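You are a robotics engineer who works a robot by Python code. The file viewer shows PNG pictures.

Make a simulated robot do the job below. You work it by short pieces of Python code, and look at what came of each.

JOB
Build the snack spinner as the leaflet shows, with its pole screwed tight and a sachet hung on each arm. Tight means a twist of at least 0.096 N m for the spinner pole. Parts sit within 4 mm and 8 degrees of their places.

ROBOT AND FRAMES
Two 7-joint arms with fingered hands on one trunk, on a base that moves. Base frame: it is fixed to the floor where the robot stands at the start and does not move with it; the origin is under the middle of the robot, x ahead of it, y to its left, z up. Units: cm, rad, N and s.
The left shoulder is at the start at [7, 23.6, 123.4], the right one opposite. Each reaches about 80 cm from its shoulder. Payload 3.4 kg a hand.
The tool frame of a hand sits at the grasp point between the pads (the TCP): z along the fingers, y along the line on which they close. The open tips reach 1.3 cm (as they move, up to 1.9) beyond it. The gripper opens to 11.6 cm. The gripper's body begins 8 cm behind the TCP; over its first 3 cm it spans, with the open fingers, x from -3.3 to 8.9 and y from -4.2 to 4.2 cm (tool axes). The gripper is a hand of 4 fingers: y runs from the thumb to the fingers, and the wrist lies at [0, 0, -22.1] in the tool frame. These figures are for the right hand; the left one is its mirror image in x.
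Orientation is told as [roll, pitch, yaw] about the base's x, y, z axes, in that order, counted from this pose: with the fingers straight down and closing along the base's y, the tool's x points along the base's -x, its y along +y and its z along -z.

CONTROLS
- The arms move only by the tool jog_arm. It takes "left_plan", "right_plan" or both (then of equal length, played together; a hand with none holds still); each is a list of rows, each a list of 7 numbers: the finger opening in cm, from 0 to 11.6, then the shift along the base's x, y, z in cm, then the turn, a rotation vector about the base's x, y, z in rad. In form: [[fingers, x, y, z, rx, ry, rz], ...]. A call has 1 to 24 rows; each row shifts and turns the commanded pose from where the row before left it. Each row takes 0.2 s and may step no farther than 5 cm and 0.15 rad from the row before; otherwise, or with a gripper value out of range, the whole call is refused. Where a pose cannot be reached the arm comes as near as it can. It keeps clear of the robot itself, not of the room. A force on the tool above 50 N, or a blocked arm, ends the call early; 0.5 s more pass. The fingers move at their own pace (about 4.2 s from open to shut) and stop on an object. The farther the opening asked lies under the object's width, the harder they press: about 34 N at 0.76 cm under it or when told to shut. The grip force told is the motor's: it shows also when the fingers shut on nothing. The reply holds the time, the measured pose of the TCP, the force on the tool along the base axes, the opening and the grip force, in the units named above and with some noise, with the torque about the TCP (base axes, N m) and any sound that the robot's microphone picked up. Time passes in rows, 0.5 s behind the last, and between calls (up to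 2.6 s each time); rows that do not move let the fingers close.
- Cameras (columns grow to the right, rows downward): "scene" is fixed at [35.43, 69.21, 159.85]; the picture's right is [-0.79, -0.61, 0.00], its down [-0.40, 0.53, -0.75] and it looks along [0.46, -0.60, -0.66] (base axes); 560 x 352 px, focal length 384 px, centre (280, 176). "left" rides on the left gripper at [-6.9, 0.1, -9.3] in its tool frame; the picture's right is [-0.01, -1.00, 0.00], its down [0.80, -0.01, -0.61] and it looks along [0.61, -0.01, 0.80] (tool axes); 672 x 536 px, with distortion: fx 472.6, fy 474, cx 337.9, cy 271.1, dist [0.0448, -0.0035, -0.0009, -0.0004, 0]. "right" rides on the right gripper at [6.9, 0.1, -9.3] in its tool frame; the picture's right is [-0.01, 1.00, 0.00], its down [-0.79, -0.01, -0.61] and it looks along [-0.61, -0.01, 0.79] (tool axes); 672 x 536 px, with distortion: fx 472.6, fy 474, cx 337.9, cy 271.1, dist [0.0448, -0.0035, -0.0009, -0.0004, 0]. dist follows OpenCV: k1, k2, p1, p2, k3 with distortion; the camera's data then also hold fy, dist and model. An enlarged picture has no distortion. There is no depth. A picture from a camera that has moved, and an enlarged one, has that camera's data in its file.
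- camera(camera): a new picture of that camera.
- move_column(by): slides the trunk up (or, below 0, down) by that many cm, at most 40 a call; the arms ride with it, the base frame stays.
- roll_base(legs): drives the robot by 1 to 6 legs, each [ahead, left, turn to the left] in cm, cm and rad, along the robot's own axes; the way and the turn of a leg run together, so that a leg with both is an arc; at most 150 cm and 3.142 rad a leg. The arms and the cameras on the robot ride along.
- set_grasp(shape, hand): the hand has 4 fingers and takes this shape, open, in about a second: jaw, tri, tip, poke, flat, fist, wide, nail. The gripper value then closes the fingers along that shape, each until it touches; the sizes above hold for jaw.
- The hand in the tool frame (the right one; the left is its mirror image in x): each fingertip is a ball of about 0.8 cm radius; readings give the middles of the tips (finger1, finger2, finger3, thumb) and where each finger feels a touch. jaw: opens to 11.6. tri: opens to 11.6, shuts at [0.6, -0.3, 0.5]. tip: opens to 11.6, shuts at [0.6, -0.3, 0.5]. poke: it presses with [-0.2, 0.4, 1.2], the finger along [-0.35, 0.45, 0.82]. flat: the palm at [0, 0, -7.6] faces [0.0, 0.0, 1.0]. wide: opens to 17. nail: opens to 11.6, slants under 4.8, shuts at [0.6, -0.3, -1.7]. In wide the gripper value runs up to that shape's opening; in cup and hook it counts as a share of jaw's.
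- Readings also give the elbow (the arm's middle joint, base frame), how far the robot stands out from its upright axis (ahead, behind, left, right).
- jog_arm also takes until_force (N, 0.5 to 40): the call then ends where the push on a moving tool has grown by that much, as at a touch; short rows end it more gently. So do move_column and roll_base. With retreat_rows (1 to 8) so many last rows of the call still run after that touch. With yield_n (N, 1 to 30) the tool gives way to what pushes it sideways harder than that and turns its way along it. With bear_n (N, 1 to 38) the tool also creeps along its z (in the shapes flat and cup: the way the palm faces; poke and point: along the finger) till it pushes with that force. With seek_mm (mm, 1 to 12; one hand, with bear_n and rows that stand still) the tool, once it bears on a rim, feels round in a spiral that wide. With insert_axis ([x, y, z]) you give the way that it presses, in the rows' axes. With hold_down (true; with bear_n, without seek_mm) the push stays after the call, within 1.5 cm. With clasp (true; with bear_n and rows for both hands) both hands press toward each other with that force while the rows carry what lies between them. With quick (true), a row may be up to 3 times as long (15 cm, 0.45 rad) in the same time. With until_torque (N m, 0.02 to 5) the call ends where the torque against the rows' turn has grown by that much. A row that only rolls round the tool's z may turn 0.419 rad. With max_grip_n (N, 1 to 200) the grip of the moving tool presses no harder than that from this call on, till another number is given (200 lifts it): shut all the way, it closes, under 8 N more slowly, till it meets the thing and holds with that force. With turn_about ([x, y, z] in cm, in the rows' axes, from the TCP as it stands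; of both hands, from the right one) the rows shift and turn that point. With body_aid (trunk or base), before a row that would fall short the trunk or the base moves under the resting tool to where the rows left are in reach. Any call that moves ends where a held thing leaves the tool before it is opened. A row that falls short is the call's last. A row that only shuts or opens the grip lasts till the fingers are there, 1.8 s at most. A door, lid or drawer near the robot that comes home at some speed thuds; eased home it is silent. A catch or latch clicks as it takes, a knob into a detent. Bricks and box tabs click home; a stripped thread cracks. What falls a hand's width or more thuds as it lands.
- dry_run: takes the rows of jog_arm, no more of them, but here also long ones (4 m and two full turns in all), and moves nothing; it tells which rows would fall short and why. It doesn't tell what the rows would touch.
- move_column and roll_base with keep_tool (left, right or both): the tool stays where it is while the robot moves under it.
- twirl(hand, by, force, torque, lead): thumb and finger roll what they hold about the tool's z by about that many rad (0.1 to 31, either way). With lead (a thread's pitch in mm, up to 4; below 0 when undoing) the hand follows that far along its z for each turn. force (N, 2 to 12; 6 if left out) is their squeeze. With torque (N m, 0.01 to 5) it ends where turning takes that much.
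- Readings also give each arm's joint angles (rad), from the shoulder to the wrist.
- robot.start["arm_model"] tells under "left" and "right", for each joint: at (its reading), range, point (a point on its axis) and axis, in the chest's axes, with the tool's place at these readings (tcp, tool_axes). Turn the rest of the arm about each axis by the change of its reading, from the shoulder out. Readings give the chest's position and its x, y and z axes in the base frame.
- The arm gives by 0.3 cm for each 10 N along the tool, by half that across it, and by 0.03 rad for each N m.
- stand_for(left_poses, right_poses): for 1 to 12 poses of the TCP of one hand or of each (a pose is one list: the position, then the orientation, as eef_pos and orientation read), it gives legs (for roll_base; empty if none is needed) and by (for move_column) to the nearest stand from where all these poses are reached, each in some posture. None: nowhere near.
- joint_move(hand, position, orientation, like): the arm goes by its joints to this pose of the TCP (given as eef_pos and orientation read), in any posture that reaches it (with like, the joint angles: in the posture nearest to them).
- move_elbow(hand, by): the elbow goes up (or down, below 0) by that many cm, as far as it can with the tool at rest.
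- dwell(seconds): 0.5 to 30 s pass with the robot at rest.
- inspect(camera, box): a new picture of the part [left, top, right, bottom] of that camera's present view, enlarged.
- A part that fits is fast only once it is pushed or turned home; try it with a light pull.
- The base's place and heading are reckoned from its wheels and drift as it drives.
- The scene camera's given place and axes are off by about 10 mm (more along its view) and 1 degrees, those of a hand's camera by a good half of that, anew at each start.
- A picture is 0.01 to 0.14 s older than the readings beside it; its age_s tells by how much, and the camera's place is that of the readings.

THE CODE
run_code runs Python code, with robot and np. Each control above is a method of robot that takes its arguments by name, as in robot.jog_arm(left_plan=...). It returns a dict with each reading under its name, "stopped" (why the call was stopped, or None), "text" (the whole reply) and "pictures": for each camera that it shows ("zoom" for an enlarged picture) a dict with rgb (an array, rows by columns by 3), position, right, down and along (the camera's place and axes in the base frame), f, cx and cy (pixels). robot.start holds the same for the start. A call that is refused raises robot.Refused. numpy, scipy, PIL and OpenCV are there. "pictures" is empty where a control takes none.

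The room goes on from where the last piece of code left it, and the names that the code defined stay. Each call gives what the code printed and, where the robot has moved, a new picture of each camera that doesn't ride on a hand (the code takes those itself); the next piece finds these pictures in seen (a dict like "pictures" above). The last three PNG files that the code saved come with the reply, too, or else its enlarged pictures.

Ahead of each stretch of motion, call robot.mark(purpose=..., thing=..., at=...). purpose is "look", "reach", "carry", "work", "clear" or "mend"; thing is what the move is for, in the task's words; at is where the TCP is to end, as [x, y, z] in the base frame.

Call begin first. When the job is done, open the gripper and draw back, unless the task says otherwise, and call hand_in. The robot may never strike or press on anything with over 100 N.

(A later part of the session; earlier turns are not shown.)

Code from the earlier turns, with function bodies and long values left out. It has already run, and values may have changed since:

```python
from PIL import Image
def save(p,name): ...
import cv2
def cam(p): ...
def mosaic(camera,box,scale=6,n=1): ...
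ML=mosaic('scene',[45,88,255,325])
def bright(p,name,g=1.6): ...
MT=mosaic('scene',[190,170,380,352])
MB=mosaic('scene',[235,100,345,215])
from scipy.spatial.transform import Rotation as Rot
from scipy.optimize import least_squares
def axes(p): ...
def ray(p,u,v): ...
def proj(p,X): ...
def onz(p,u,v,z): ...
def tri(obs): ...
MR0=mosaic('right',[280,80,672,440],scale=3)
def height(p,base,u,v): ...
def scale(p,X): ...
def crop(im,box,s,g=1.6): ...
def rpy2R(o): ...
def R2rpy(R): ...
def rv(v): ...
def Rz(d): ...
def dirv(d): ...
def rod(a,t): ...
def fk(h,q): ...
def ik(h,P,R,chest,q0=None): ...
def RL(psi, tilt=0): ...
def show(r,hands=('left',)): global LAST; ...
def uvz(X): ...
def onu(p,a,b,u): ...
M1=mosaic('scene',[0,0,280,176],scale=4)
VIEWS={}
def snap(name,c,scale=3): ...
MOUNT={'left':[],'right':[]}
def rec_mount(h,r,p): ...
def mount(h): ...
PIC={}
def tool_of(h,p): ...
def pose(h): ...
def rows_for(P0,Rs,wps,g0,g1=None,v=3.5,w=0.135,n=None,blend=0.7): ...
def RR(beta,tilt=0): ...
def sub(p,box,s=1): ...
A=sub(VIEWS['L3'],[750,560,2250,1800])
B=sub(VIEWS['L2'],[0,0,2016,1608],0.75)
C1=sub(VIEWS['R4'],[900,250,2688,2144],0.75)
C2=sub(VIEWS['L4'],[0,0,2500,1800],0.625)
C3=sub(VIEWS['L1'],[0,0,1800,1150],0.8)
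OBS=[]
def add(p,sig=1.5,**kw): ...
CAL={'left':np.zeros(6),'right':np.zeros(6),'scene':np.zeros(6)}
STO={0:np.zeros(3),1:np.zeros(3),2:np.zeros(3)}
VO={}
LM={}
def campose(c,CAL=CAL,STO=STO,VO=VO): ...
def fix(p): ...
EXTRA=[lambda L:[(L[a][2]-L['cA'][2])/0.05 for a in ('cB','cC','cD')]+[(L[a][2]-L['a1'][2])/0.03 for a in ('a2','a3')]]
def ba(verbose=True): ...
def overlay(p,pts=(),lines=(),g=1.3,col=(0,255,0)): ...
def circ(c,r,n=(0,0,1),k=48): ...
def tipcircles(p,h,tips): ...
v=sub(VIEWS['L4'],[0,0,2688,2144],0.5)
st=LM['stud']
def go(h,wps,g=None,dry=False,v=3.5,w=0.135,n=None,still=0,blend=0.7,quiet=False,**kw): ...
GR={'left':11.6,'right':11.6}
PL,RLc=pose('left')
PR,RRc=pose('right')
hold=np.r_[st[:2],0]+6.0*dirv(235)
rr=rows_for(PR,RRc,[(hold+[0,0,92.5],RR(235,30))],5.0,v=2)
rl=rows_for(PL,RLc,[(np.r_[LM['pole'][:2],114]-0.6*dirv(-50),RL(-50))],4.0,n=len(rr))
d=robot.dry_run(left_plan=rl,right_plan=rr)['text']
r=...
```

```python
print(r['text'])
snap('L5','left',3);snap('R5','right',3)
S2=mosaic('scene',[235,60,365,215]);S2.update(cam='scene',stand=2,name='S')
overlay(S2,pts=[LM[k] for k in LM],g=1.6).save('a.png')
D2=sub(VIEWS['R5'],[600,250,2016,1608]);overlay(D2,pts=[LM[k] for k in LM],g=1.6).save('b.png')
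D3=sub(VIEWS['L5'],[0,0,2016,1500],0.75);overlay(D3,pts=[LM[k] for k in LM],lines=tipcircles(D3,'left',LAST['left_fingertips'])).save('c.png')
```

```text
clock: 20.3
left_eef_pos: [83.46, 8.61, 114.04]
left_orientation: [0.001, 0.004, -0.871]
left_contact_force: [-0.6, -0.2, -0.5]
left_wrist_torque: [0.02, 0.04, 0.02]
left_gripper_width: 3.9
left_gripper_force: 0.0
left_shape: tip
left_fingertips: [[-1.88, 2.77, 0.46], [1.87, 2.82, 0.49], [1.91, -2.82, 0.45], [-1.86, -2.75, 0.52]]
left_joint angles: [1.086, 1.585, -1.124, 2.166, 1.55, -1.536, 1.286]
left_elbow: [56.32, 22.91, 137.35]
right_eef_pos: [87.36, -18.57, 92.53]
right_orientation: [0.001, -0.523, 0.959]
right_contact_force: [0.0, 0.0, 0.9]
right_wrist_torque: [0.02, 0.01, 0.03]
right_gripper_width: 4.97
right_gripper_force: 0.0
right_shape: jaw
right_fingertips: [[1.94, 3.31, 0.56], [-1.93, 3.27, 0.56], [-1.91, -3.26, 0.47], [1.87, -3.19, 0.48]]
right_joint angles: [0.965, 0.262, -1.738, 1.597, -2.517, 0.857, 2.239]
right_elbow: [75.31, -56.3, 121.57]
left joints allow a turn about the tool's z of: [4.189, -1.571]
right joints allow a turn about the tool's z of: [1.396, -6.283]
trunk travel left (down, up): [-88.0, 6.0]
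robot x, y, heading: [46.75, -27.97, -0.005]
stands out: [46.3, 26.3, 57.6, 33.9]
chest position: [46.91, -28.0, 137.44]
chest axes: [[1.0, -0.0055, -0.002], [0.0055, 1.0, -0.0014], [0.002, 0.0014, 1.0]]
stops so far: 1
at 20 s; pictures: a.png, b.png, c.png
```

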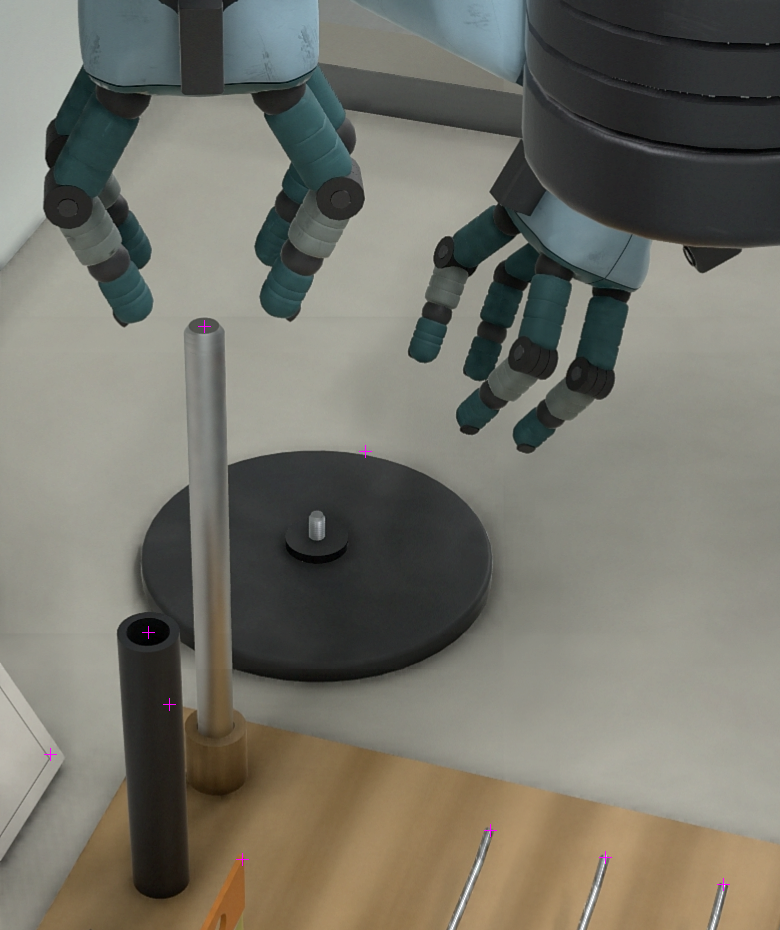

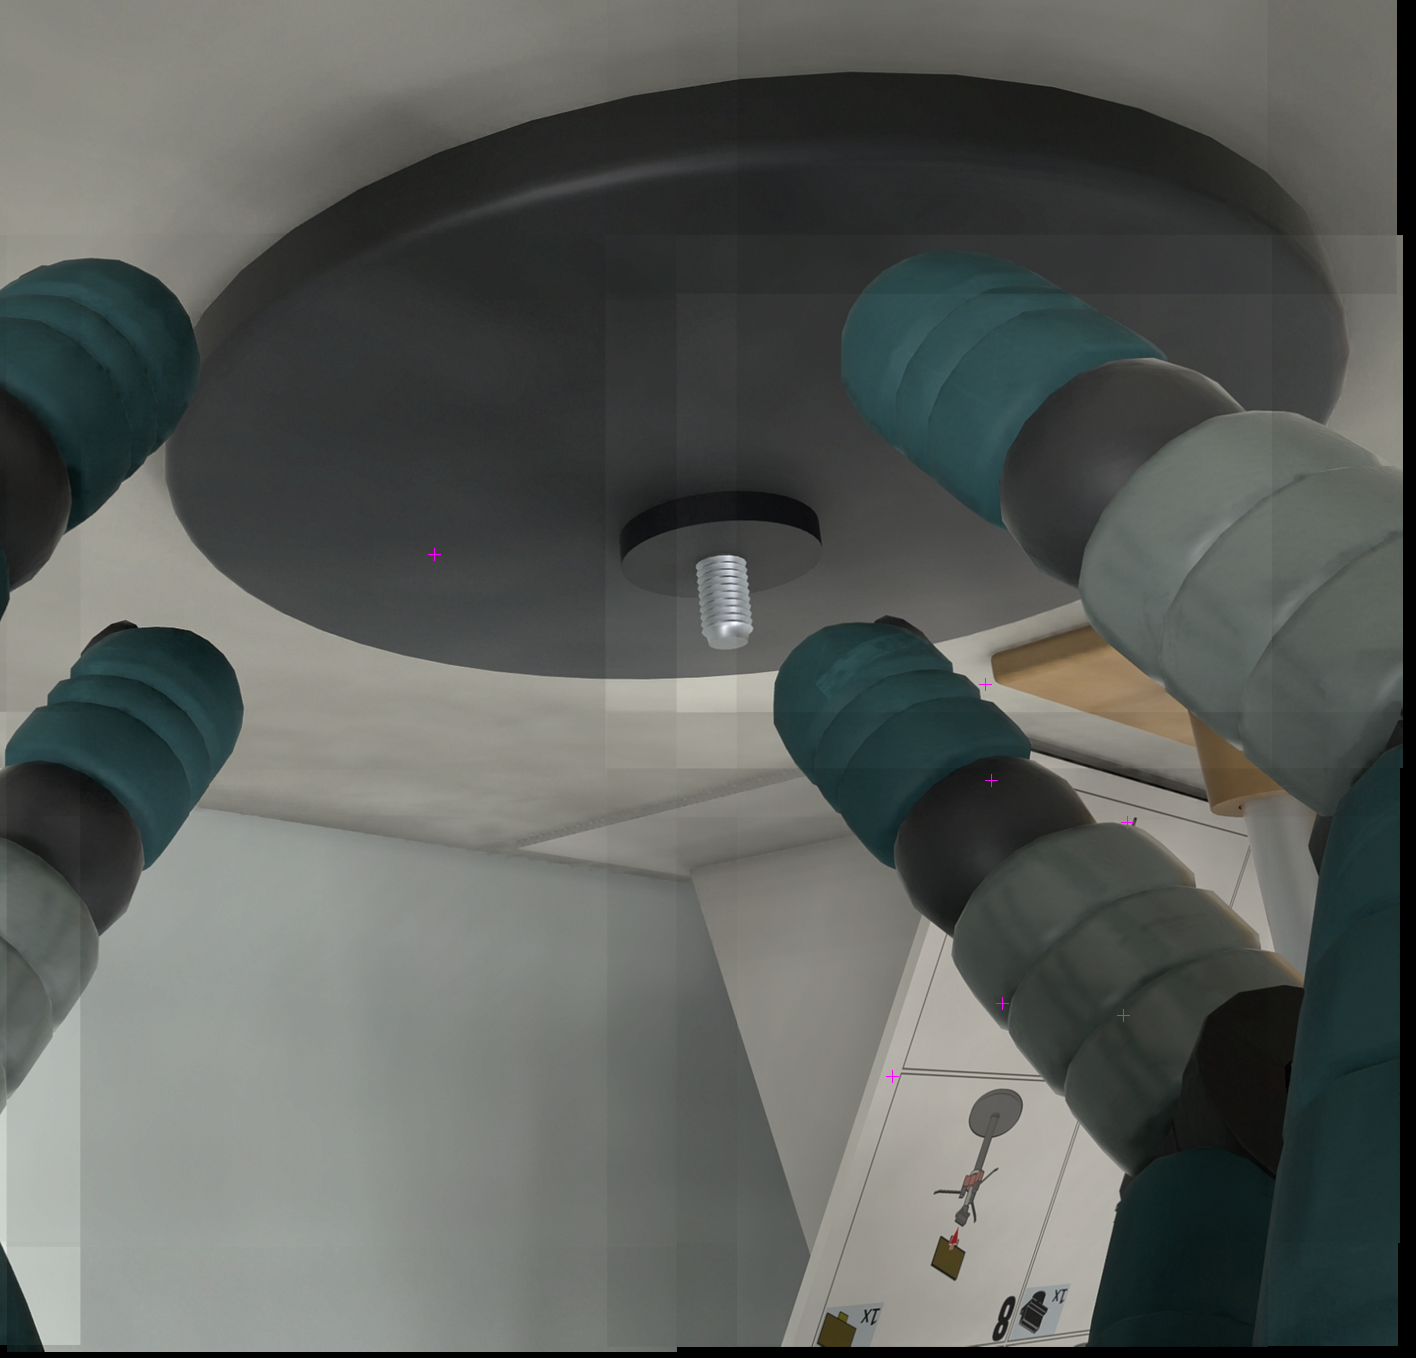

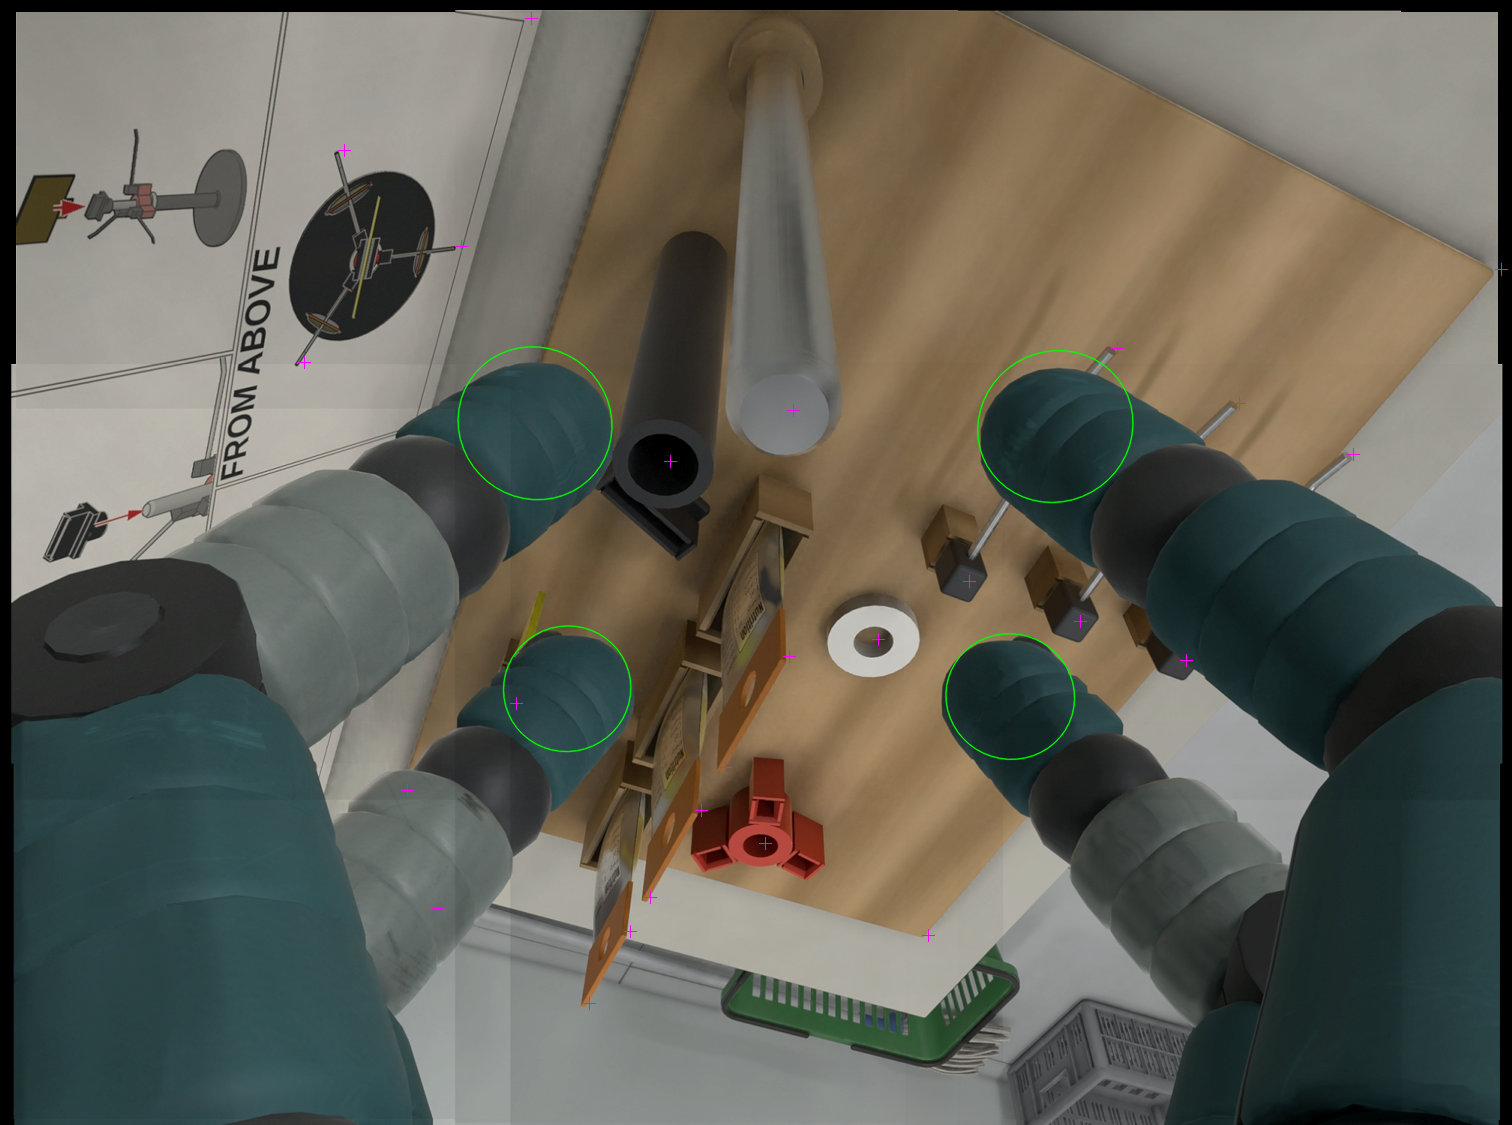

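```python
import inspect as _i
add(D3,washer=(873.5,641.5),hub=(760.5,846),a1=(963,583),a2=(1076,623),t1=(1112,350),t2=(1235,405),t3=(1348,456),cA=(1494,272,3),cD=(923,937,3),s1a=(783,658),s1b=(721,770),s2a=(696,813),s2b=(645,900),s3a=(625,934),s3b=(583,1005),pole=(784.5,414),sleeve=(663.5,464.5),lA=(336,153),lB=(455,248),lC=(297,365),lD=(524,21))
add(D2,stud2=(728,642,3),cB=(994,683,4),lB=(1135,817),lE=(902,1071))
add(S2,stud2=(316.5,514.5))
VS=[.07]*3+[.003]*3
TOOLOBS=[]
def addtool(p,h,pts,uv,sig):
    t,Rm=mount(h)
    for X,q in zip(pts,uv): TOOLOBS.append((h,Rm.T@(np.array(X)-t),np.array([(q[0]-p['cx'])/p['f'],(q[1]-p['cy'])/p['fy']]),np.array(sig)/p['f']))
def toolres(L):
    o=[]
    for h,Xc,q,s in TOOLOBS:
        k=L['CAL'][h];X=rv(k[3:]).T@(Xc-k[:3]);o+=list((X[:2]/X[2]-q)/s)
    return o
addtool(D3,'left',LAST['left_fingertips'],[(534,432),(568,692),(1007,698),(1056,437)],(3,8))
EXTRA.append(toolres)
def ba(verbose=True):
    names=sorted({o[1] for o in OBS});vn=sorted({o[0]['name'] for o in OBS if o[0]['cam']!='scene'})
    for n in names:
        if n not in LM: LM[n]=tri([(fix(o[0]),*o[2]) for o in OBS if o[1]==n])[0]
    x0=np.r_[CAL['left'],CAL['right'],CAL['scene'],STO[0],STO[1],np.concatenate([VO.get(v,np.zeros(6)) for v in vn]),np.concatenate([LM[n] for n in names])]
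    G={}
    for o in OBS: G.setdefault(id(o[0]),[]).append(o)
    G=[(g[0][0],[names.index(o[1]) for o in g],np.array([o[2] for o in g]),np.array([o[3] for o in g])) for g in G.values()]
    def un(x):
        return {'left':x[:6],'right':x[6:12],'scene':x[12:18]},{0:x[18:21],1:x[21:24],2:np.zeros(3)},{v:x[24+6*i:30+6*i] for i,v in enumerate(vn)},x[24+6*len(vn):].reshape(-1,3)
    def f(x):
        C_,S_,V_,L_=un(x);res=[]
        for c,idx,uv,sg in G:
            P,R=campose(c,C_,S_,V_);X=(L_[idx]-P)@R
            res.append(((X[:,:2]/X[:,2:]*[c['f'],c.get('fy',c['f'])]+[c['cx'],c['cy']]-uv)/sg[:,None]).ravel())
        hs=np.array([.3]*3+[.006]*3)
        res+= [C_['left']/hs,C_['right']/hs,C_['scene']/(hs*3),S_[0]/[1,1,.02],S_[1]/[.3,.3,.005]]+[V_[v]/VS for v in vn]
        Ld=dict(zip(names,L_));Ld['CAL']=C_
        res+=[np.array(e(Ld)) for e in EXTRA]
        return np.concatenate(res)
    s=least_squares(f,x0,x_scale='jac',loss='soft_l1',f_scale=2,max_nfev=15)
    C_,S_,V_,L_=un(s.x);CAL.update(C_);STO.update(S_);VO.update(V_);LM.update(dict(zip(names,L_)))
    sd=np.sqrt(np.diag(np.linalg.pinv(s.jac.T@s.jac)));Cs,_,_,Ls=un(sd)
    for k in CAL: print(k,CAL[k].round(4).tolist(),'+-',Cs[k].round(4).tolist())
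    i=0
    for c,idx,uv,sg in G:
        e=s.fun[i:i+2*len(idx)].reshape(-1,2);i+=2*len(idx)
        print(c['name'],'rms',round(float(np.sqrt((e**2).mean())),2),[(names[j],e[k].round(1).tolist()) for k,j in enumerate(idx) if abs(e[k]).max()>2.5],VO.get(c['name'],np.zeros(0)).round(4).tolist())
    if verbose:
        print(STO)
        for n,l,sd_ in zip(names,L_,Ls):
            if verbose is True or n in verbose: print(n,l,sd_)
EXTRA.append(lambda L:[(L['stud'][2]-L['stud2'][2])/0.02])
ba()
def intool(p,X):
    # place of a world point in the tool frame, by way of the corrected camera pose
    h=p['cam'];P,R=campose(cam(p));k=CAL[h];t,Rm=mount(h)
    return t+Rm@(k[:3]+rv(k[3:])@(R.T@(np.array(X)-P)))
print('pole in tool',intool(D3,LM['pole']),mount('left'),[m[0] for m in MOUNT['left']])
```

```text
left [-0.2941, -0.0346, -0.4573, 0.0037, -0.0012, -0.0007] +- [0.0421, 0.0567, 0.0726, 0.0026, 0.003, 0.0032]
right [-0.4981, -0.2563, 0.0631, 0.004, -0.0039, 0.0021] +- [0.1932, 0.2439, 0.1928, 0.0037, 0.0039, 0.0038]
scene [0.132, -0.4468, 1.7393, -0.0008, 0.0077, 0.0132] +- [0.331, 0.3759, 0.4763, 0.0035, 0.0033, 0.0031]
S rms 0.67 [('cB', [-3.6, -1.1])] []
S rms 0.26 [] []
S rms 0.19 [] []
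L3 rms 0.23 [] [0.006, 0.0089, 0.004, -0.0008, -0.0001, -0.0002]
L2 rms 0.3 [] [-0.0059, -0.001, 0.04, 0.0004, 0.0006, -0.0004]
L4 rms 0.24 [] [0.0247, 0.0386, 0.016, 0.0008, -0.001, 0.0]
L1 rms 0.32 [] [0.0096, 0.0122, -0.0027, 0.0018, 0.0005, -0.0006]
R4 rms 0.43 [] [-0.0245, -0.015, -0.0133, -0.0001, 0.0016, 0.0011]
R0 rms 0.53 [] [0.0006, -0.0014, -0.0145, -0.0011, 0.0001, -0.0]
L5 rms 0.29 [] [-0.0493, -0.0272, -0.0456, -0.0025, 0.0008, 0.0009]
R5 rms 0.37 [] [0.0329, -0.0079, 0.0185, 0.0002, 0.0001, -0.0019]
S rms 0.26 [] []
{0: array([ 0.13 , -0.286, -0.002]), 1: array([ 0.069,  0.217, -0.001]), 2: array([0., 0., 0.])}
a1 [67.364 16.459 90.976] [0.156 0.145 0.226]
a2 [62.645 14.938 90.973] [0.176 0.147 0.226]
a3 [57.89  13.47  90.978] [0.198 0.154 0.227]
cA [60.497 -3.195 86.816] [0.189 0.143 0.247]
cB [88.864  5.608 86.828] [0.113 0.128 0.245]
cC [76.546 45.392 86.821] [0.201 0.29  0.25 ]
cD [48.129 36.595 86.826] [0.285 0.271 0.251]
hub [62.325 34.24  89.514] [0.207 0.227 0.239]
k1 [78.592 28.987 95.471] [0.136 0.183 0.203]
k2 [74.76  41.259 95.475] [0.18  0.247 0.21 ]
lA [92.451 16.985 92.737] [0.101 0.134 0.217]
lB [88.625 19.434 87.584] [0.108 0.146 0.241]
lC [90.48  23.553 92.728] [0.112 0.162 0.217]
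lD [90.58  12.151 87.445] [0.102 0.121 0.248]
lE [94.721 13.48  94.756] [0.099 0.123 0.206]
lF [ 98.931  14.724 102.331] [0.101 0.128 0.176]
pole [ 84.009   8.219 110.769] [0.076 0.082 0.132]
s1a [73.595 19.848 97.212] [0.134 0.144 0.194]
s1b [72.005 25.046 97.357] [0.148 0.168 0.194]
s2a [71.243 27.406 97.304] [0.156 0.18  0.195]
s2b [69.666 32.635 97.343] [0.173 0.207 0.197]
s3a [68.926 34.98  97.289] [0.181 0.221 0.199]
s3b [67.298 40.219 97.357] [0.199 0.247 0.201]
sleeve [ 81.947  14.852 100.835] [0.094 0.113 0.173]
stud [ 91.002 -13.509  89.493] [0.131 0.137 0.233]
stud2 [89.757 -7.613 89.489] [0.121 0.146 0.233]
t1 [70.303  6.979 90.388] [0.139 0.113 0.231]
t2 [65.545  5.504 90.431] [0.159 0.12  0.232]
t3 [60.818  4.05  90.464] [0.18  0.13  0.232]
washer [65.996 22.414 87.787] [0.173 0.172 0.244]
pole in tool [-0.641  0.053  3.323] (array([-6.865,  0.105, -9.305]), array([[-0.008,  0.795,  0.607],
       [-1.   , -0.007, -0.004],
       [ 0.001, -0.607,  0.795]])) [array([-6.782,  0.13 , -9.337]), array([-7.057,  0.054, -9.208]), array([-6.758,  0.071, -9.23 ]), array([-6.851,  0.015, -9.333]), array([-6.875,  0.255, -9.417])]
at 20 s; pictures: none, as the robot has not moved
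```

```python
_M={'left':mount('left'),'right':(np.array([6.88,0.1,-9.3]),mount('right')[1])}
def mount(h): return _M[h]
PL,RLc=pose('left');PR,RRc=pose('right')
st=LM['stud2']
hold=np.r_[st[:2],0]+5.6*dirv(235)
tgt=PL+RLc@(intool(D3,LM['pole'])-[-1.88,0,-1.1]); print(tgt)
rr=rows_for(PR,RRc,[(hold+[0,0,90.7],RR(235,30))],5.0,v=1.5)
rl=rows_for(PL,RLc,[(tgt,RL(-50))],3.0,n=len(rr))
robot.mark(purpose='reach',thing='spinner pole',at=tgt.tolist())
r=robot.jog_arm(left_plan=rl,right_plan=rr);GR.update(left=3.0); show(r,('left','right'))
print(pose('left')[0],pose('right')[0])
def look(c,box,scale,name=None):
    m=mosaic(c,box,scale=scale);m.update(cam=c,stand=2,name=name or (c[0]+str(LAST['clock'])));return m
def toolcam(p):
    # camera of picture p placed in its own tool frame
    h=p['cam'];k=CAL[h];t,Rm=mount(h);R=Rm@rv(k[3:]);d=dict(p);d.pop('_R',None)
    d.update(position=t+Rm@k[:3],right=R[:,0],down=R[:,1],along=R[:,2]);return d
def draw(q,pts=(),lines=(),g=1.3,col=(0,255,0)):
    im=np.clip(255*(q['rgb']/255.*g)**0.85,0,255).astype(np.uint8).copy()
    for X in pts:
        u=proj(q,X)[0]
        if abs(u).max()<1e4: cv2.drawMarker(im,(int(round(u[0])),int(round(u[1]))),(255,0,255),cv2.MARKER_CROSS,12,1)
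    for L_ in lines: cv2.polylines(im,[np.clip(proj(q,np.array(L_))*16,-1e6,1e6).astype(np.int32)],False,col,1,cv2.LINE_AA,4)
    return Image.fromarray(im)
v=look('left',[170,0,520,400],2)
draw(toolcam(v),lines=[circ([-1.88,0,-1.1],0.6),circ([-1.88,0,0.5],0.8)]).save('a.png');bright(PIC['right'],'b.png',1.5)
```

```text
[ 82.867   9.73  109.73 ]
t 22.0 stopped: None
left pos [82.78, 9.63, 109.61] rpy [-0.001, -0.006, -0.872] F [0.6, 0.2, 0.4] T [0.02, 0.0, 0.02] w 3.02 gf 0.0
  tips [[-1.91, 2.18, 0.38], [1.88, 2.22, 0.41], [1.89, -2.3, 0.4], [-1.93, -2.22, 0.55]] q [1.0, 1.618, -1.196, 2.155, 1.482, -1.389, 1.255] elbow [55.81, 22.72, 137.48]
right pos [86.56, -12.52, 90.72] rpy [0.001, -0.525, 0.958] F [-0.1, -0.4, -0.3] T [0.03, -0.02, -0.01] w 4.97 gf 0.1
  tips [[1.94, 3.31, 0.56], [-1.93, 3.27, 0.56], [-1.91, -3.26, 0.47], [1.87, -3.19, 0.48]] q [0.915, 0.035, -1.744, 1.36, -2.534, 0.843, 2.251] elbow [75.0, -49.99, 120.17]
  > left joints allow a turn about the tool's z of: [4.189, -1.745]
  > right joints allow a turn about the tool's z of: [1.222, -6.109]
  > stops so far: 1
[ 82.802   9.623 109.575] [ 86.699 -12.469  90.69 ]
at 22 s; pictures: scene, a.png, b.png
```

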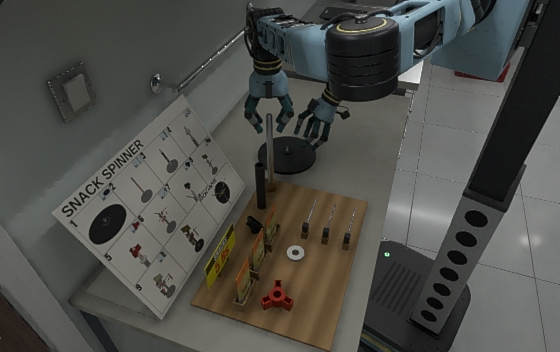

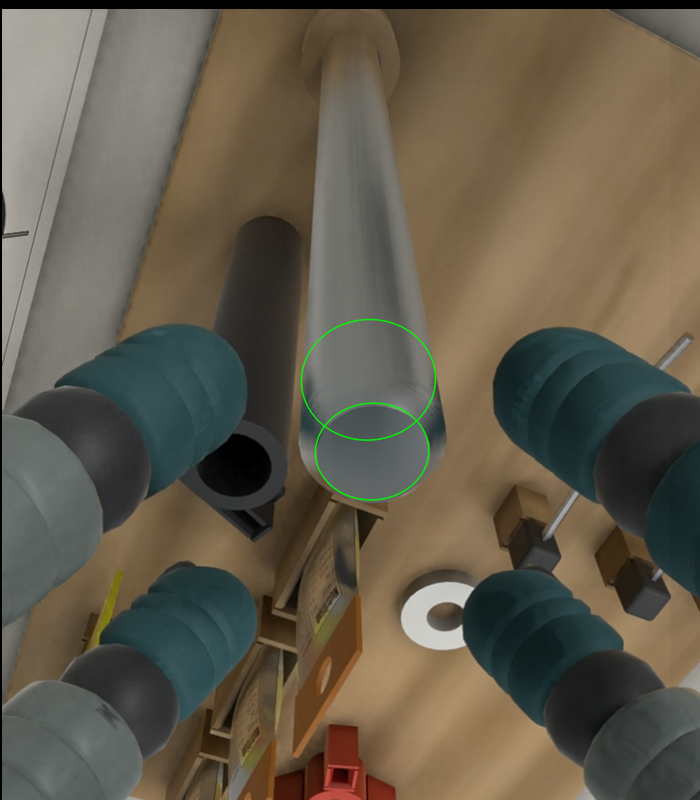

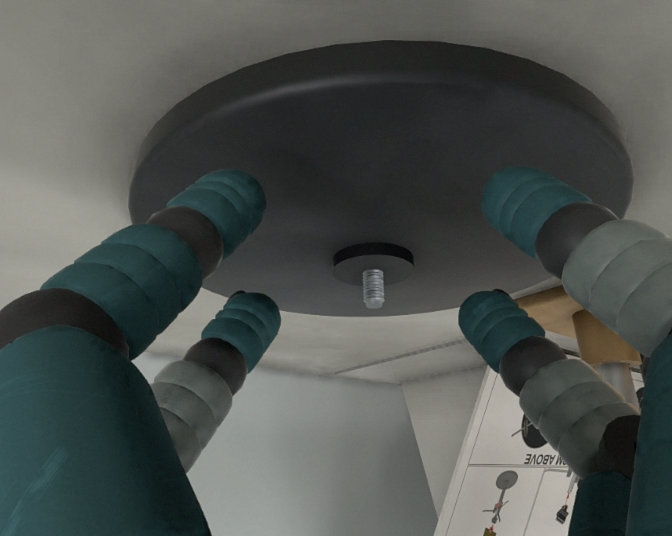

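```python
robot.mark(purpose='work',thing='spinner base',at=(hold+[0,0,89.6]).tolist())
r=robot.jog_arm(right_plan=[[5,0,0,-0.3,0,0,0]]*2+[[5,0,0,-0.12,0,0,0]]*8,until_force=2.5); show(r,('right',)); print(pose('right')[0])
try:
    r=robot.jog_arm(right_plan=[[5,0,0,0,0,0,0]]*3,bear_n=8,hold_down=True,insert_axis=[0,0,-1])
except robot.Refused as e:
    print(e); r=robot.jog_arm(right_plan=[[5,0,0,0,0,0,0]]*3,bear_n=7,hold_down=True)
show(r,('right',)); print(pose('right')[0])
robot.mark(purpose='reach',thing='spinner pole',at=tgt.tolist())
r=robot.jog_arm(left_plan=[[0,0,0,0,0,0,0]]*2,max_grip_n=20);GR['left']=0; show(r,('left','right'))
print(pose('left')[0]);bright(PIC['left'],'a.png',1.3);pose('right');bright(PIC['right'],'b.png',1.5)
```

```text
t 24.4 stopped: stopped in row 10 (right hand): the force on the tool changed by as much as was asked; the commanded pose now lies on the row's line, as far along as the tool got
right pos [86.67, -12.36, 89.52] rpy [0.001, -0.525, 0.958] F [0.3, 0.2, 0.1] T [-0.03, 0.02, -0.05] w 4.97 gf 0.1
  tips [[1.94, 3.31, 0.56], [-1.93, 3.27, 0.56], [-1.91, -3.26, 0.47], [1.87, -3.19, 0.48]] q [0.888, 0.019, -1.749, 1.312, -2.548, 0.815, 2.243] elbow [74.36, -49.74, 119.79]
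  > right joints allow a turn about the tool's z of: [1.222, -6.109]
  > stops so far: 1
  > stopped in row 10 (right hand): the force on the tool changed by as much as was asked; the commanded pose now lies on the row's line, as far along as the tool got
[ 86.691 -12.319  89.371]
t 25.2 stopped: None
right pos [86.66, -12.34, 89.47] rpy [0.007, -0.526, 0.956] F [0.9, 0.1, 8.5] T [-0.05, 0.09, -0.06] w 5.0 gf 0.0
  tips [[1.94, 3.31, 0.56], [-1.93, 3.27, 0.56], [-1.91, -3.26, 0.47], [1.82, -3.28, 0.39]] q [0.887, 0.017, -1.747, 1.304, -2.546, 0.808, 2.238] elbow [74.54, -49.5, 119.57]
  > left_mean force: [-0.09, -0.15, 0.05]
  > right_mean force: [0.21, 0.12, 5.14]
  > right_still pressing with: 8
  > right_touch: [[2.29, 3.54, 1.35], -, -, [2.34, -3.74, 1.28]]
  > right joints allow a turn about the tool's z of: [1.222, -6.109]
  > stops so far: 1
[ 86.761 -12.331  89.41 ]
t 27.6 stopped: None
left pos [82.68, 9.69, 109.51] rpy [-0.001, -0.006, -0.872] F [0.2, 0.0, 0.4] T [0.0, 0.0, -0.03] w 0.75 gf 20.2
  tips [[-1.9, 1.47, 0.41], [1.87, 0.51, 0.38], [1.92, -0.49, 0.32], [-1.87, -1.14, 0.43]] q [0.998, 1.616, -1.197, 2.155, 1.48, -1.386, 1.255] elbow [55.65, 22.85, 137.07]
right pos [86.43, -12.28, 89.4] rpy [0.002, -0.522, 0.958] F [0.8, 0.2, 5.5] T [0.02, 0.14, 0.01] w 4.95 gf 0.2
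  tips [[1.91, 3.31, 0.37], [-1.93, 3.27, 0.56], [-1.91, -3.26, 0.47], [1.88, -3.32, 0.4]] q [0.887, 0.014, -1.747, 1.304, -2.543, 0.815, 2.236] elbow [74.53, -49.03, 119.67]
  > left_mean force: [0.19, -0.04, 0.1]
  > left_touch: [[-1.89, 1.01, 0.39], -, -, [-1.98, -0.54, 0.4]]
  > right_mean force: [0.27, -0.11, 8.08]
  > right_still pressing with: 8
  > right_touch: [[2.31, 3.64, 1.32], -, -, [2.32, -3.63, 1.27]]
  > left joints allow a turn about the tool's z of: [4.189, -1.745]
  > stops so far: 1
[ 82.745   9.653 109.49 ]
at 28 s; pictures: scene, a.png, b.png
```

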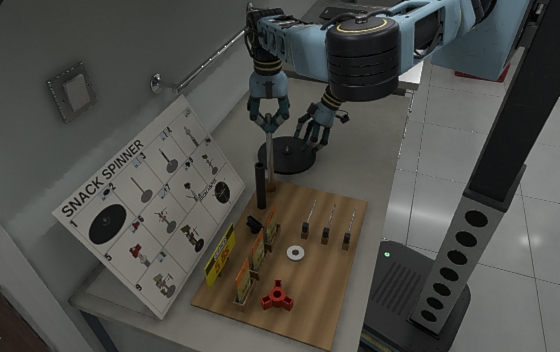

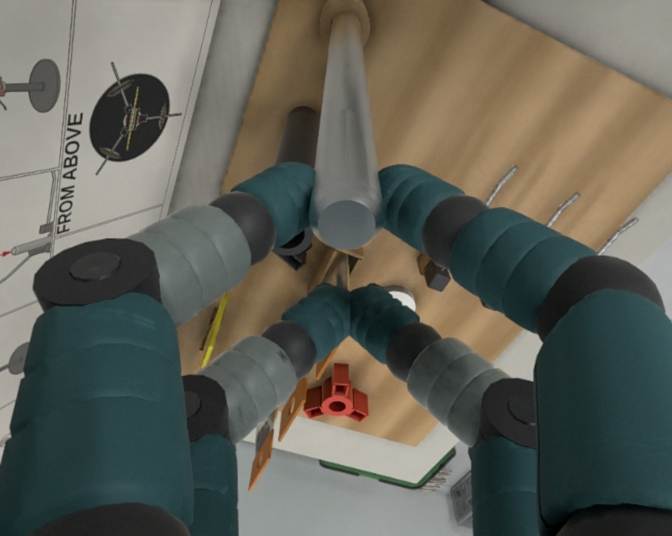

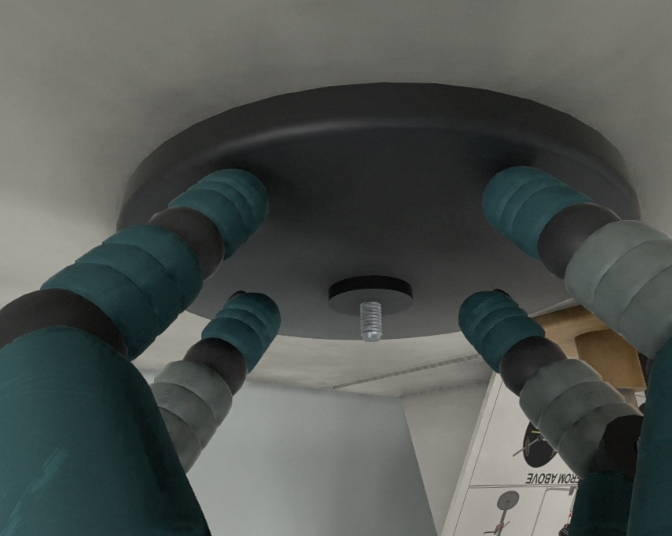

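```python
PL,RLc=pose('left')
G=np.array([-1.89,0.12,0.0])
T=np.r_[st[:2],112.9]-RL(-50)@G
robot.mark(purpose='carry',thing='spinner pole',at=T.tolist())
wp=[(PL+[0,0,4.8],RL(-50),1.2),(T+[0,0,1.5],RL(-50),2.5),(T,RL(-50),1)]
go('left',wp,dry=True)
r=go('left',wp,still=2)
v=look('left',[200,0,480,290],4);pose('right');w=look('right',[260,240,480,536],4);s=look('scene',[250,60,345,180],6)
overlay(v,pts=[st]).save('a.png');overlay(w,pts=[st],g=1.6).save('b.png');overlay(s,pts=[st],g=1.6).save('c.png')
```

```text
14 every row is in reach
left fingertips at the last pose, as now bent (base frame): [[90.8, -6.7, 112.5], [87.6, -4.4, 112.5], [86.9, -5.0, 112.6], [88.8, -8.3, 112.5]]
t 31.0 stopped: None
left pos [88.37, -6.32, 113.25] rpy [0.0, 0.004, -0.872] F [-0.3, 0.3, -1.2] T [0.02, 0.04, 0.01] w 0.76 gf 19.8
  tips [[-1.9, 1.47, 0.41], [1.87, 0.51, 0.38], [1.92, -0.49, 0.32], [-1.95, -1.12, 0.31]] q [1.14, 1.021, -1.152, 2.068, 1.395, -1.716, 1.693] elbow [69.61, 17.51, 131.53]
  > left_mean force: [0.34, 0.06, -0.97]
  > left_touch: [[-1.9, 1.0, 0.41], -, -, [-2.0, -0.55, 0.42]]
  > right_mean force: [-0.43, -1.11, 7.9]
  > right_still pressing with: 8
  > right_touch: [[2.3, 3.61, 1.36], -, -, -]
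  > left joints allow a turn about the tool's z of: [4.712, -1.222]
  > stops so far: 1
  now [ 88.364  -6.294 113.144] err [-0.086 -0.052  0.244] [0.003 0.003 0.003]
at 31 s; pictures: scene, a.png, b.png, c.png
```

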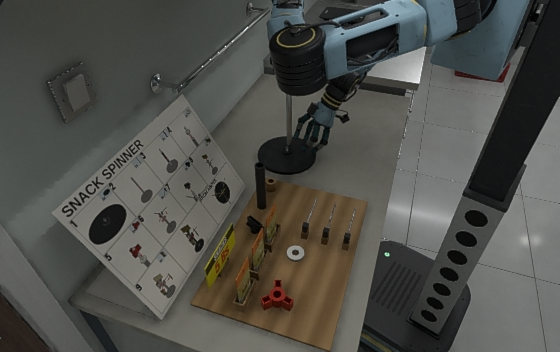

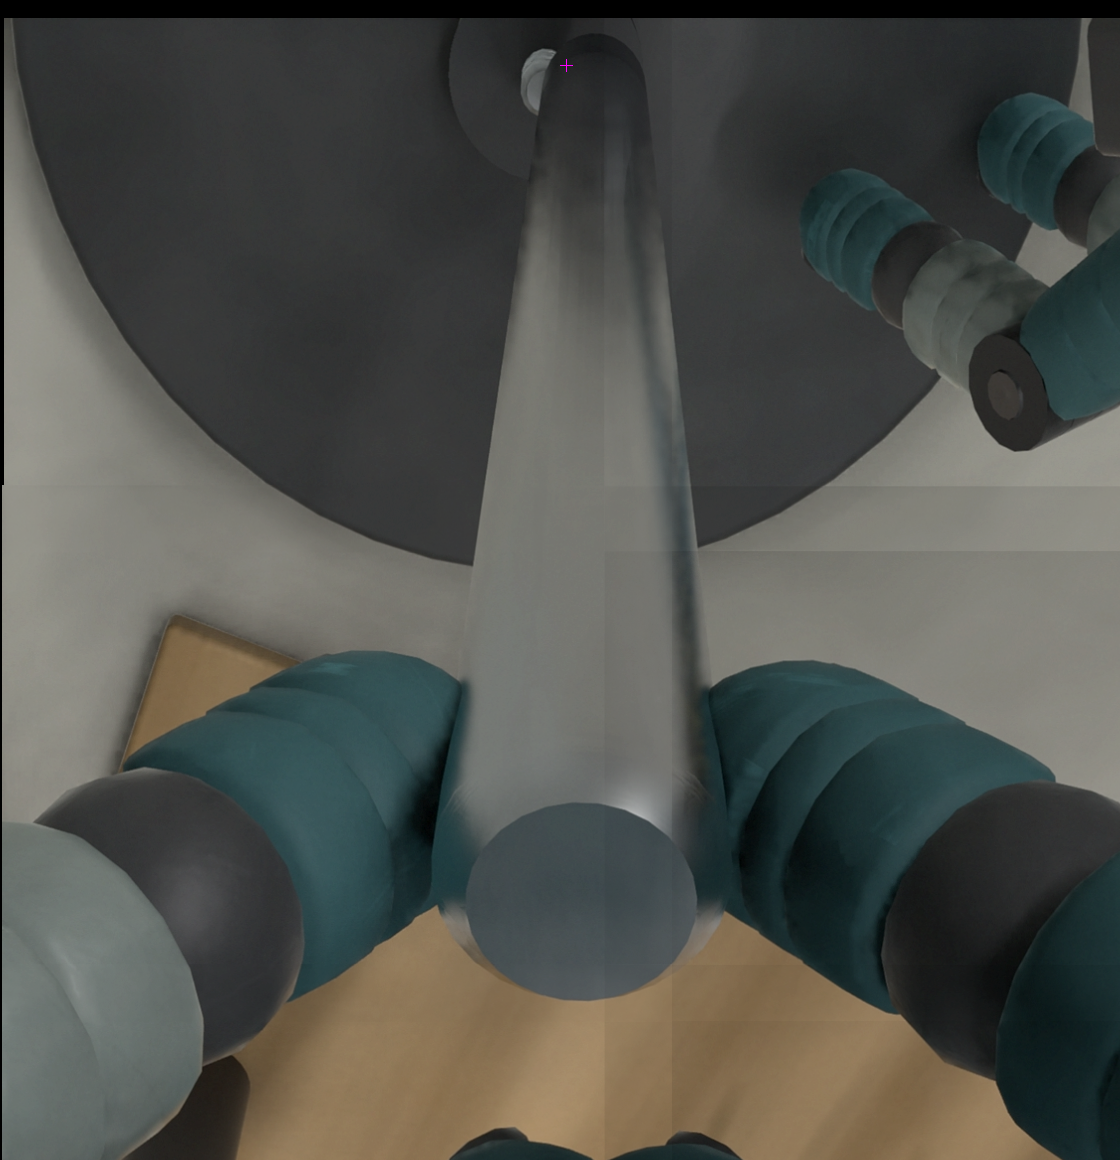

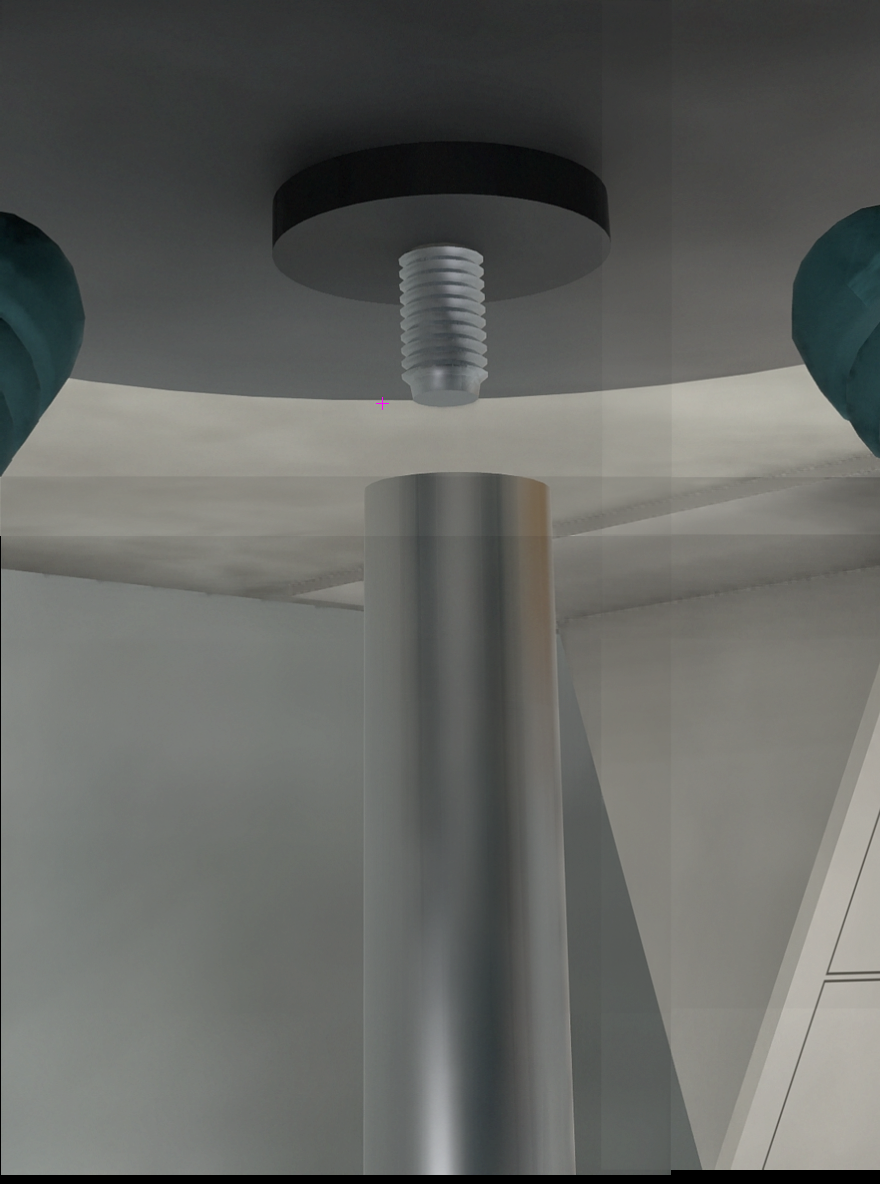

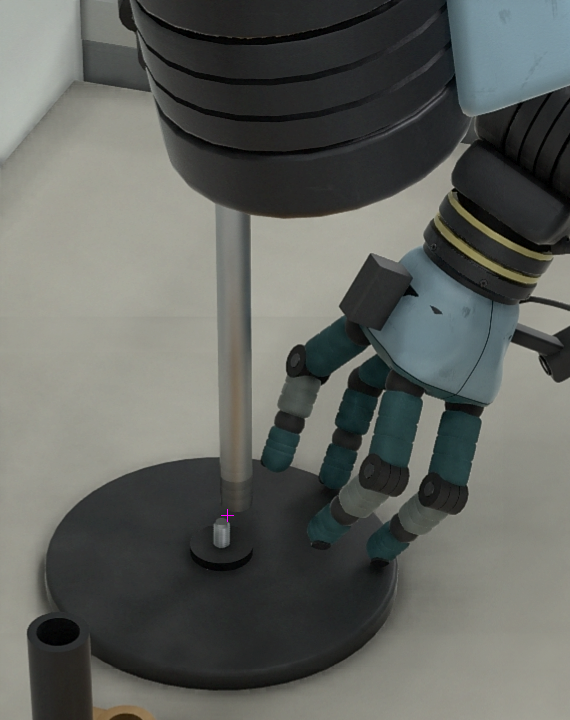

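```python
add(v,stud3=(544,89,3),pb=(596,90,3),cB=(174,620,5))
add(w,stud3=(446,398,2),pb=(457,487,2),lE=(826,977))
add(s,stud3=(221.5,522,1),pb=(236.5,503,1))
EXTRA.append(lambda L:[(L['stud'][2]-L['stud3'][2])/0.02])
ba(['stud3','pb','pole','cB'])
st=LM['stud3'];pb=LM['pb']
pt=onz(fix(v),582,900,pb[2]+23.95); print('top',pt,intool(v,pt),'bottom',intool(v,pb),'tilt',(pt-pb)/24)
print(proj(fix(w),[pb+(pt-pb)*0.23]),proj(fix(s),[pb+(pt-pb)*0.7]))
```

```text
left [-0.3008, -0.0379, -0.4557, 0.0034, -0.0006, -0.0013] +- [0.0412, 0.0565, 0.0724, 0.0025, 0.0029, 0.0032]
right [-0.672, -0.3453, -0.0367, 0.0045, -0.0027, 0.0015] +- [0.1493, 0.23, 0.1793, 0.0034, 0.0036, 0.0037]
scene [0.235, -0.3256, 1.4272, -0.0009, 0.0068, 0.0124] +- [0.3182, 0.351, 0.4363, 0.0033, 0.0031, 0.0031]
S rms 0.66 [('cB', [-3.5, -1.1])] []
S rms 0.32 [] []
S rms 0.22 [] []
L3 rms 0.23 [] [0.0185, 0.0014, 0.0031, -0.0012, -0.0004, -0.0]
L2 rms 0.3 [] [-0.0122, -0.0014, 0.0345, 0.0002, 0.0007, -0.0003]
L4 rms 0.23 [] [0.0394, 0.0276, 0.0222, 0.0004, -0.0013, 0.0001]
L1 rms 0.32 [] [0.0155, 0.0125, 0.0049, 0.0019, 0.0003, -0.0006]
R4 rms 0.45 [] [-0.037, -0.0141, -0.0182, -0.0002, 0.002, 0.0017]
R0 rms 0.56 [] [0.0007, -0.0013, -0.0169, -0.0013, 0.0003, -0.0]
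L5 rms 0.29 [] [-0.0542, -0.0223, -0.0645, -0.0029, 0.0005, 0.0011]
R5 rms 0.31 [] [0.0111, -0.0098, -0.0109, -0.0004, 0.0007, -0.001]
S rms 0.1 [] []
l31.0 rms 0.3 [] [-0.0183, 0.022, 0.0076, 0.0016, 0.0012, -0.0003]
r31.0 rms 0.07 [] [0.0312, -0.0082, 0.0376, 0.0009, -0.0008, -0.001]
s31.0 rms 0.19 [] []
{0: array([ 0.141, -0.269, -0.002]), 1: array([ 0.06 ,  0.214, -0.   ]), 2: array([0., 0., 0.])}
cB [88.861  5.6   86.655] [0.106 0.122 0.227]
pb [89.211 -7.663 90.288] [0.1   0.101 0.211]
pole [ 83.988   8.241 110.693] [0.073 0.08  0.126]
stud3 [89.685 -7.016 89.304] [0.101 0.102 0.216]
top [ 89.737  -7.573 114.238] [-1.903  0.221 -1.085] bottom [-1.781 -0.24  22.866] tilt [0.022 0.004 0.998]
[[ 471.618 1229.782]] [[233.536 202.04 ]]
at 31 s; pictures: none, as the robot has not moved
```

```python
def nudge(h,d,rot=(0,0,0),about=None,n=3,still=1,g=None,**kw):
    # shift the point 'about' (from the TCP, base axes) by d while turning by rot
    if g is None:g=GR[h]
    GR[h]=g
    rows=[[float(g)]+(np.array(d,float)/n).tolist()+(np.array(rot,float)/n).tolist()]*n+[[float(g),0,0,0,0,0,0]]*still
    if about is not None: kw['turn_about']=[float(x) for x in about]
    r=robot.jog_arm(**{h+'_plan':rows},**kw);show(r,(h,));print('  now',pose(h)[0]);return r
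PL,RLc=pose('left')
ax=(pt-pb)/np.linalg.norm(pt-pb)
robot.mark(purpose='carry',thing='spinner pole',at=[88.3,-5.75,112.0])
r=nudge('left',st+[0,0,0.3]-pb,np.cross(ax,[0,0,1]),about=RLc@intool(v,pb),n=4,still=2)
v=look('left',[260,0,430,270],4);pose('right');w=look('right',[260,240,480,536],4);s=look('scene',[250,70,340,175],6)
overlay(v,pts=[st]).save('a.png');overlay(w,pts=[st],lines=[[st,st+[0,0,8]]],g=1.6).save('b.png');overlay(sub(s,[100,100,400,560],2),pts=[st],lines=[[st,st+[0,0,22]]],g=1.6).save('c.png')
```

```text
t 32.8 stopped: None
left pos [88.42, -5.5, 112.19] rpy [0.016, -0.014, -0.872] F [0.3, -1.1, -1.1] T [-0.02, 0.01, -0.03] w 0.76 gf 19.7
  tips [[-1.95, 1.4, 0.39], [1.87, 0.51, 0.38], [1.92, -0.49, 0.32], [-1.95, -1.12, 0.31]] q [1.115, 1.051, -1.155, 2.086, 1.365, -1.679, 1.679] elbow [68.55, 17.67, 131.23]
  > left_mean force: [-0.08, 0.25, -0.88]
  > left_touch: [[-1.89, 0.97, 0.37], -, -, [-2.05, -0.62, 0.36]]
  > right_mean force: [-1.25, -0.7, 7.77]
  > right_still pressing with: 8
  > right_touch: [[2.37, 3.62, 1.28], -, -, [2.25, -3.6, 1.33]]
  > left joints allow a turn about the tool's z of: [4.712, -1.222]
  > stops so far: 1
  now [ 88.454  -5.607 112.306]
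at 33 s; pictures: scene, a.png, b.png, c.png
```

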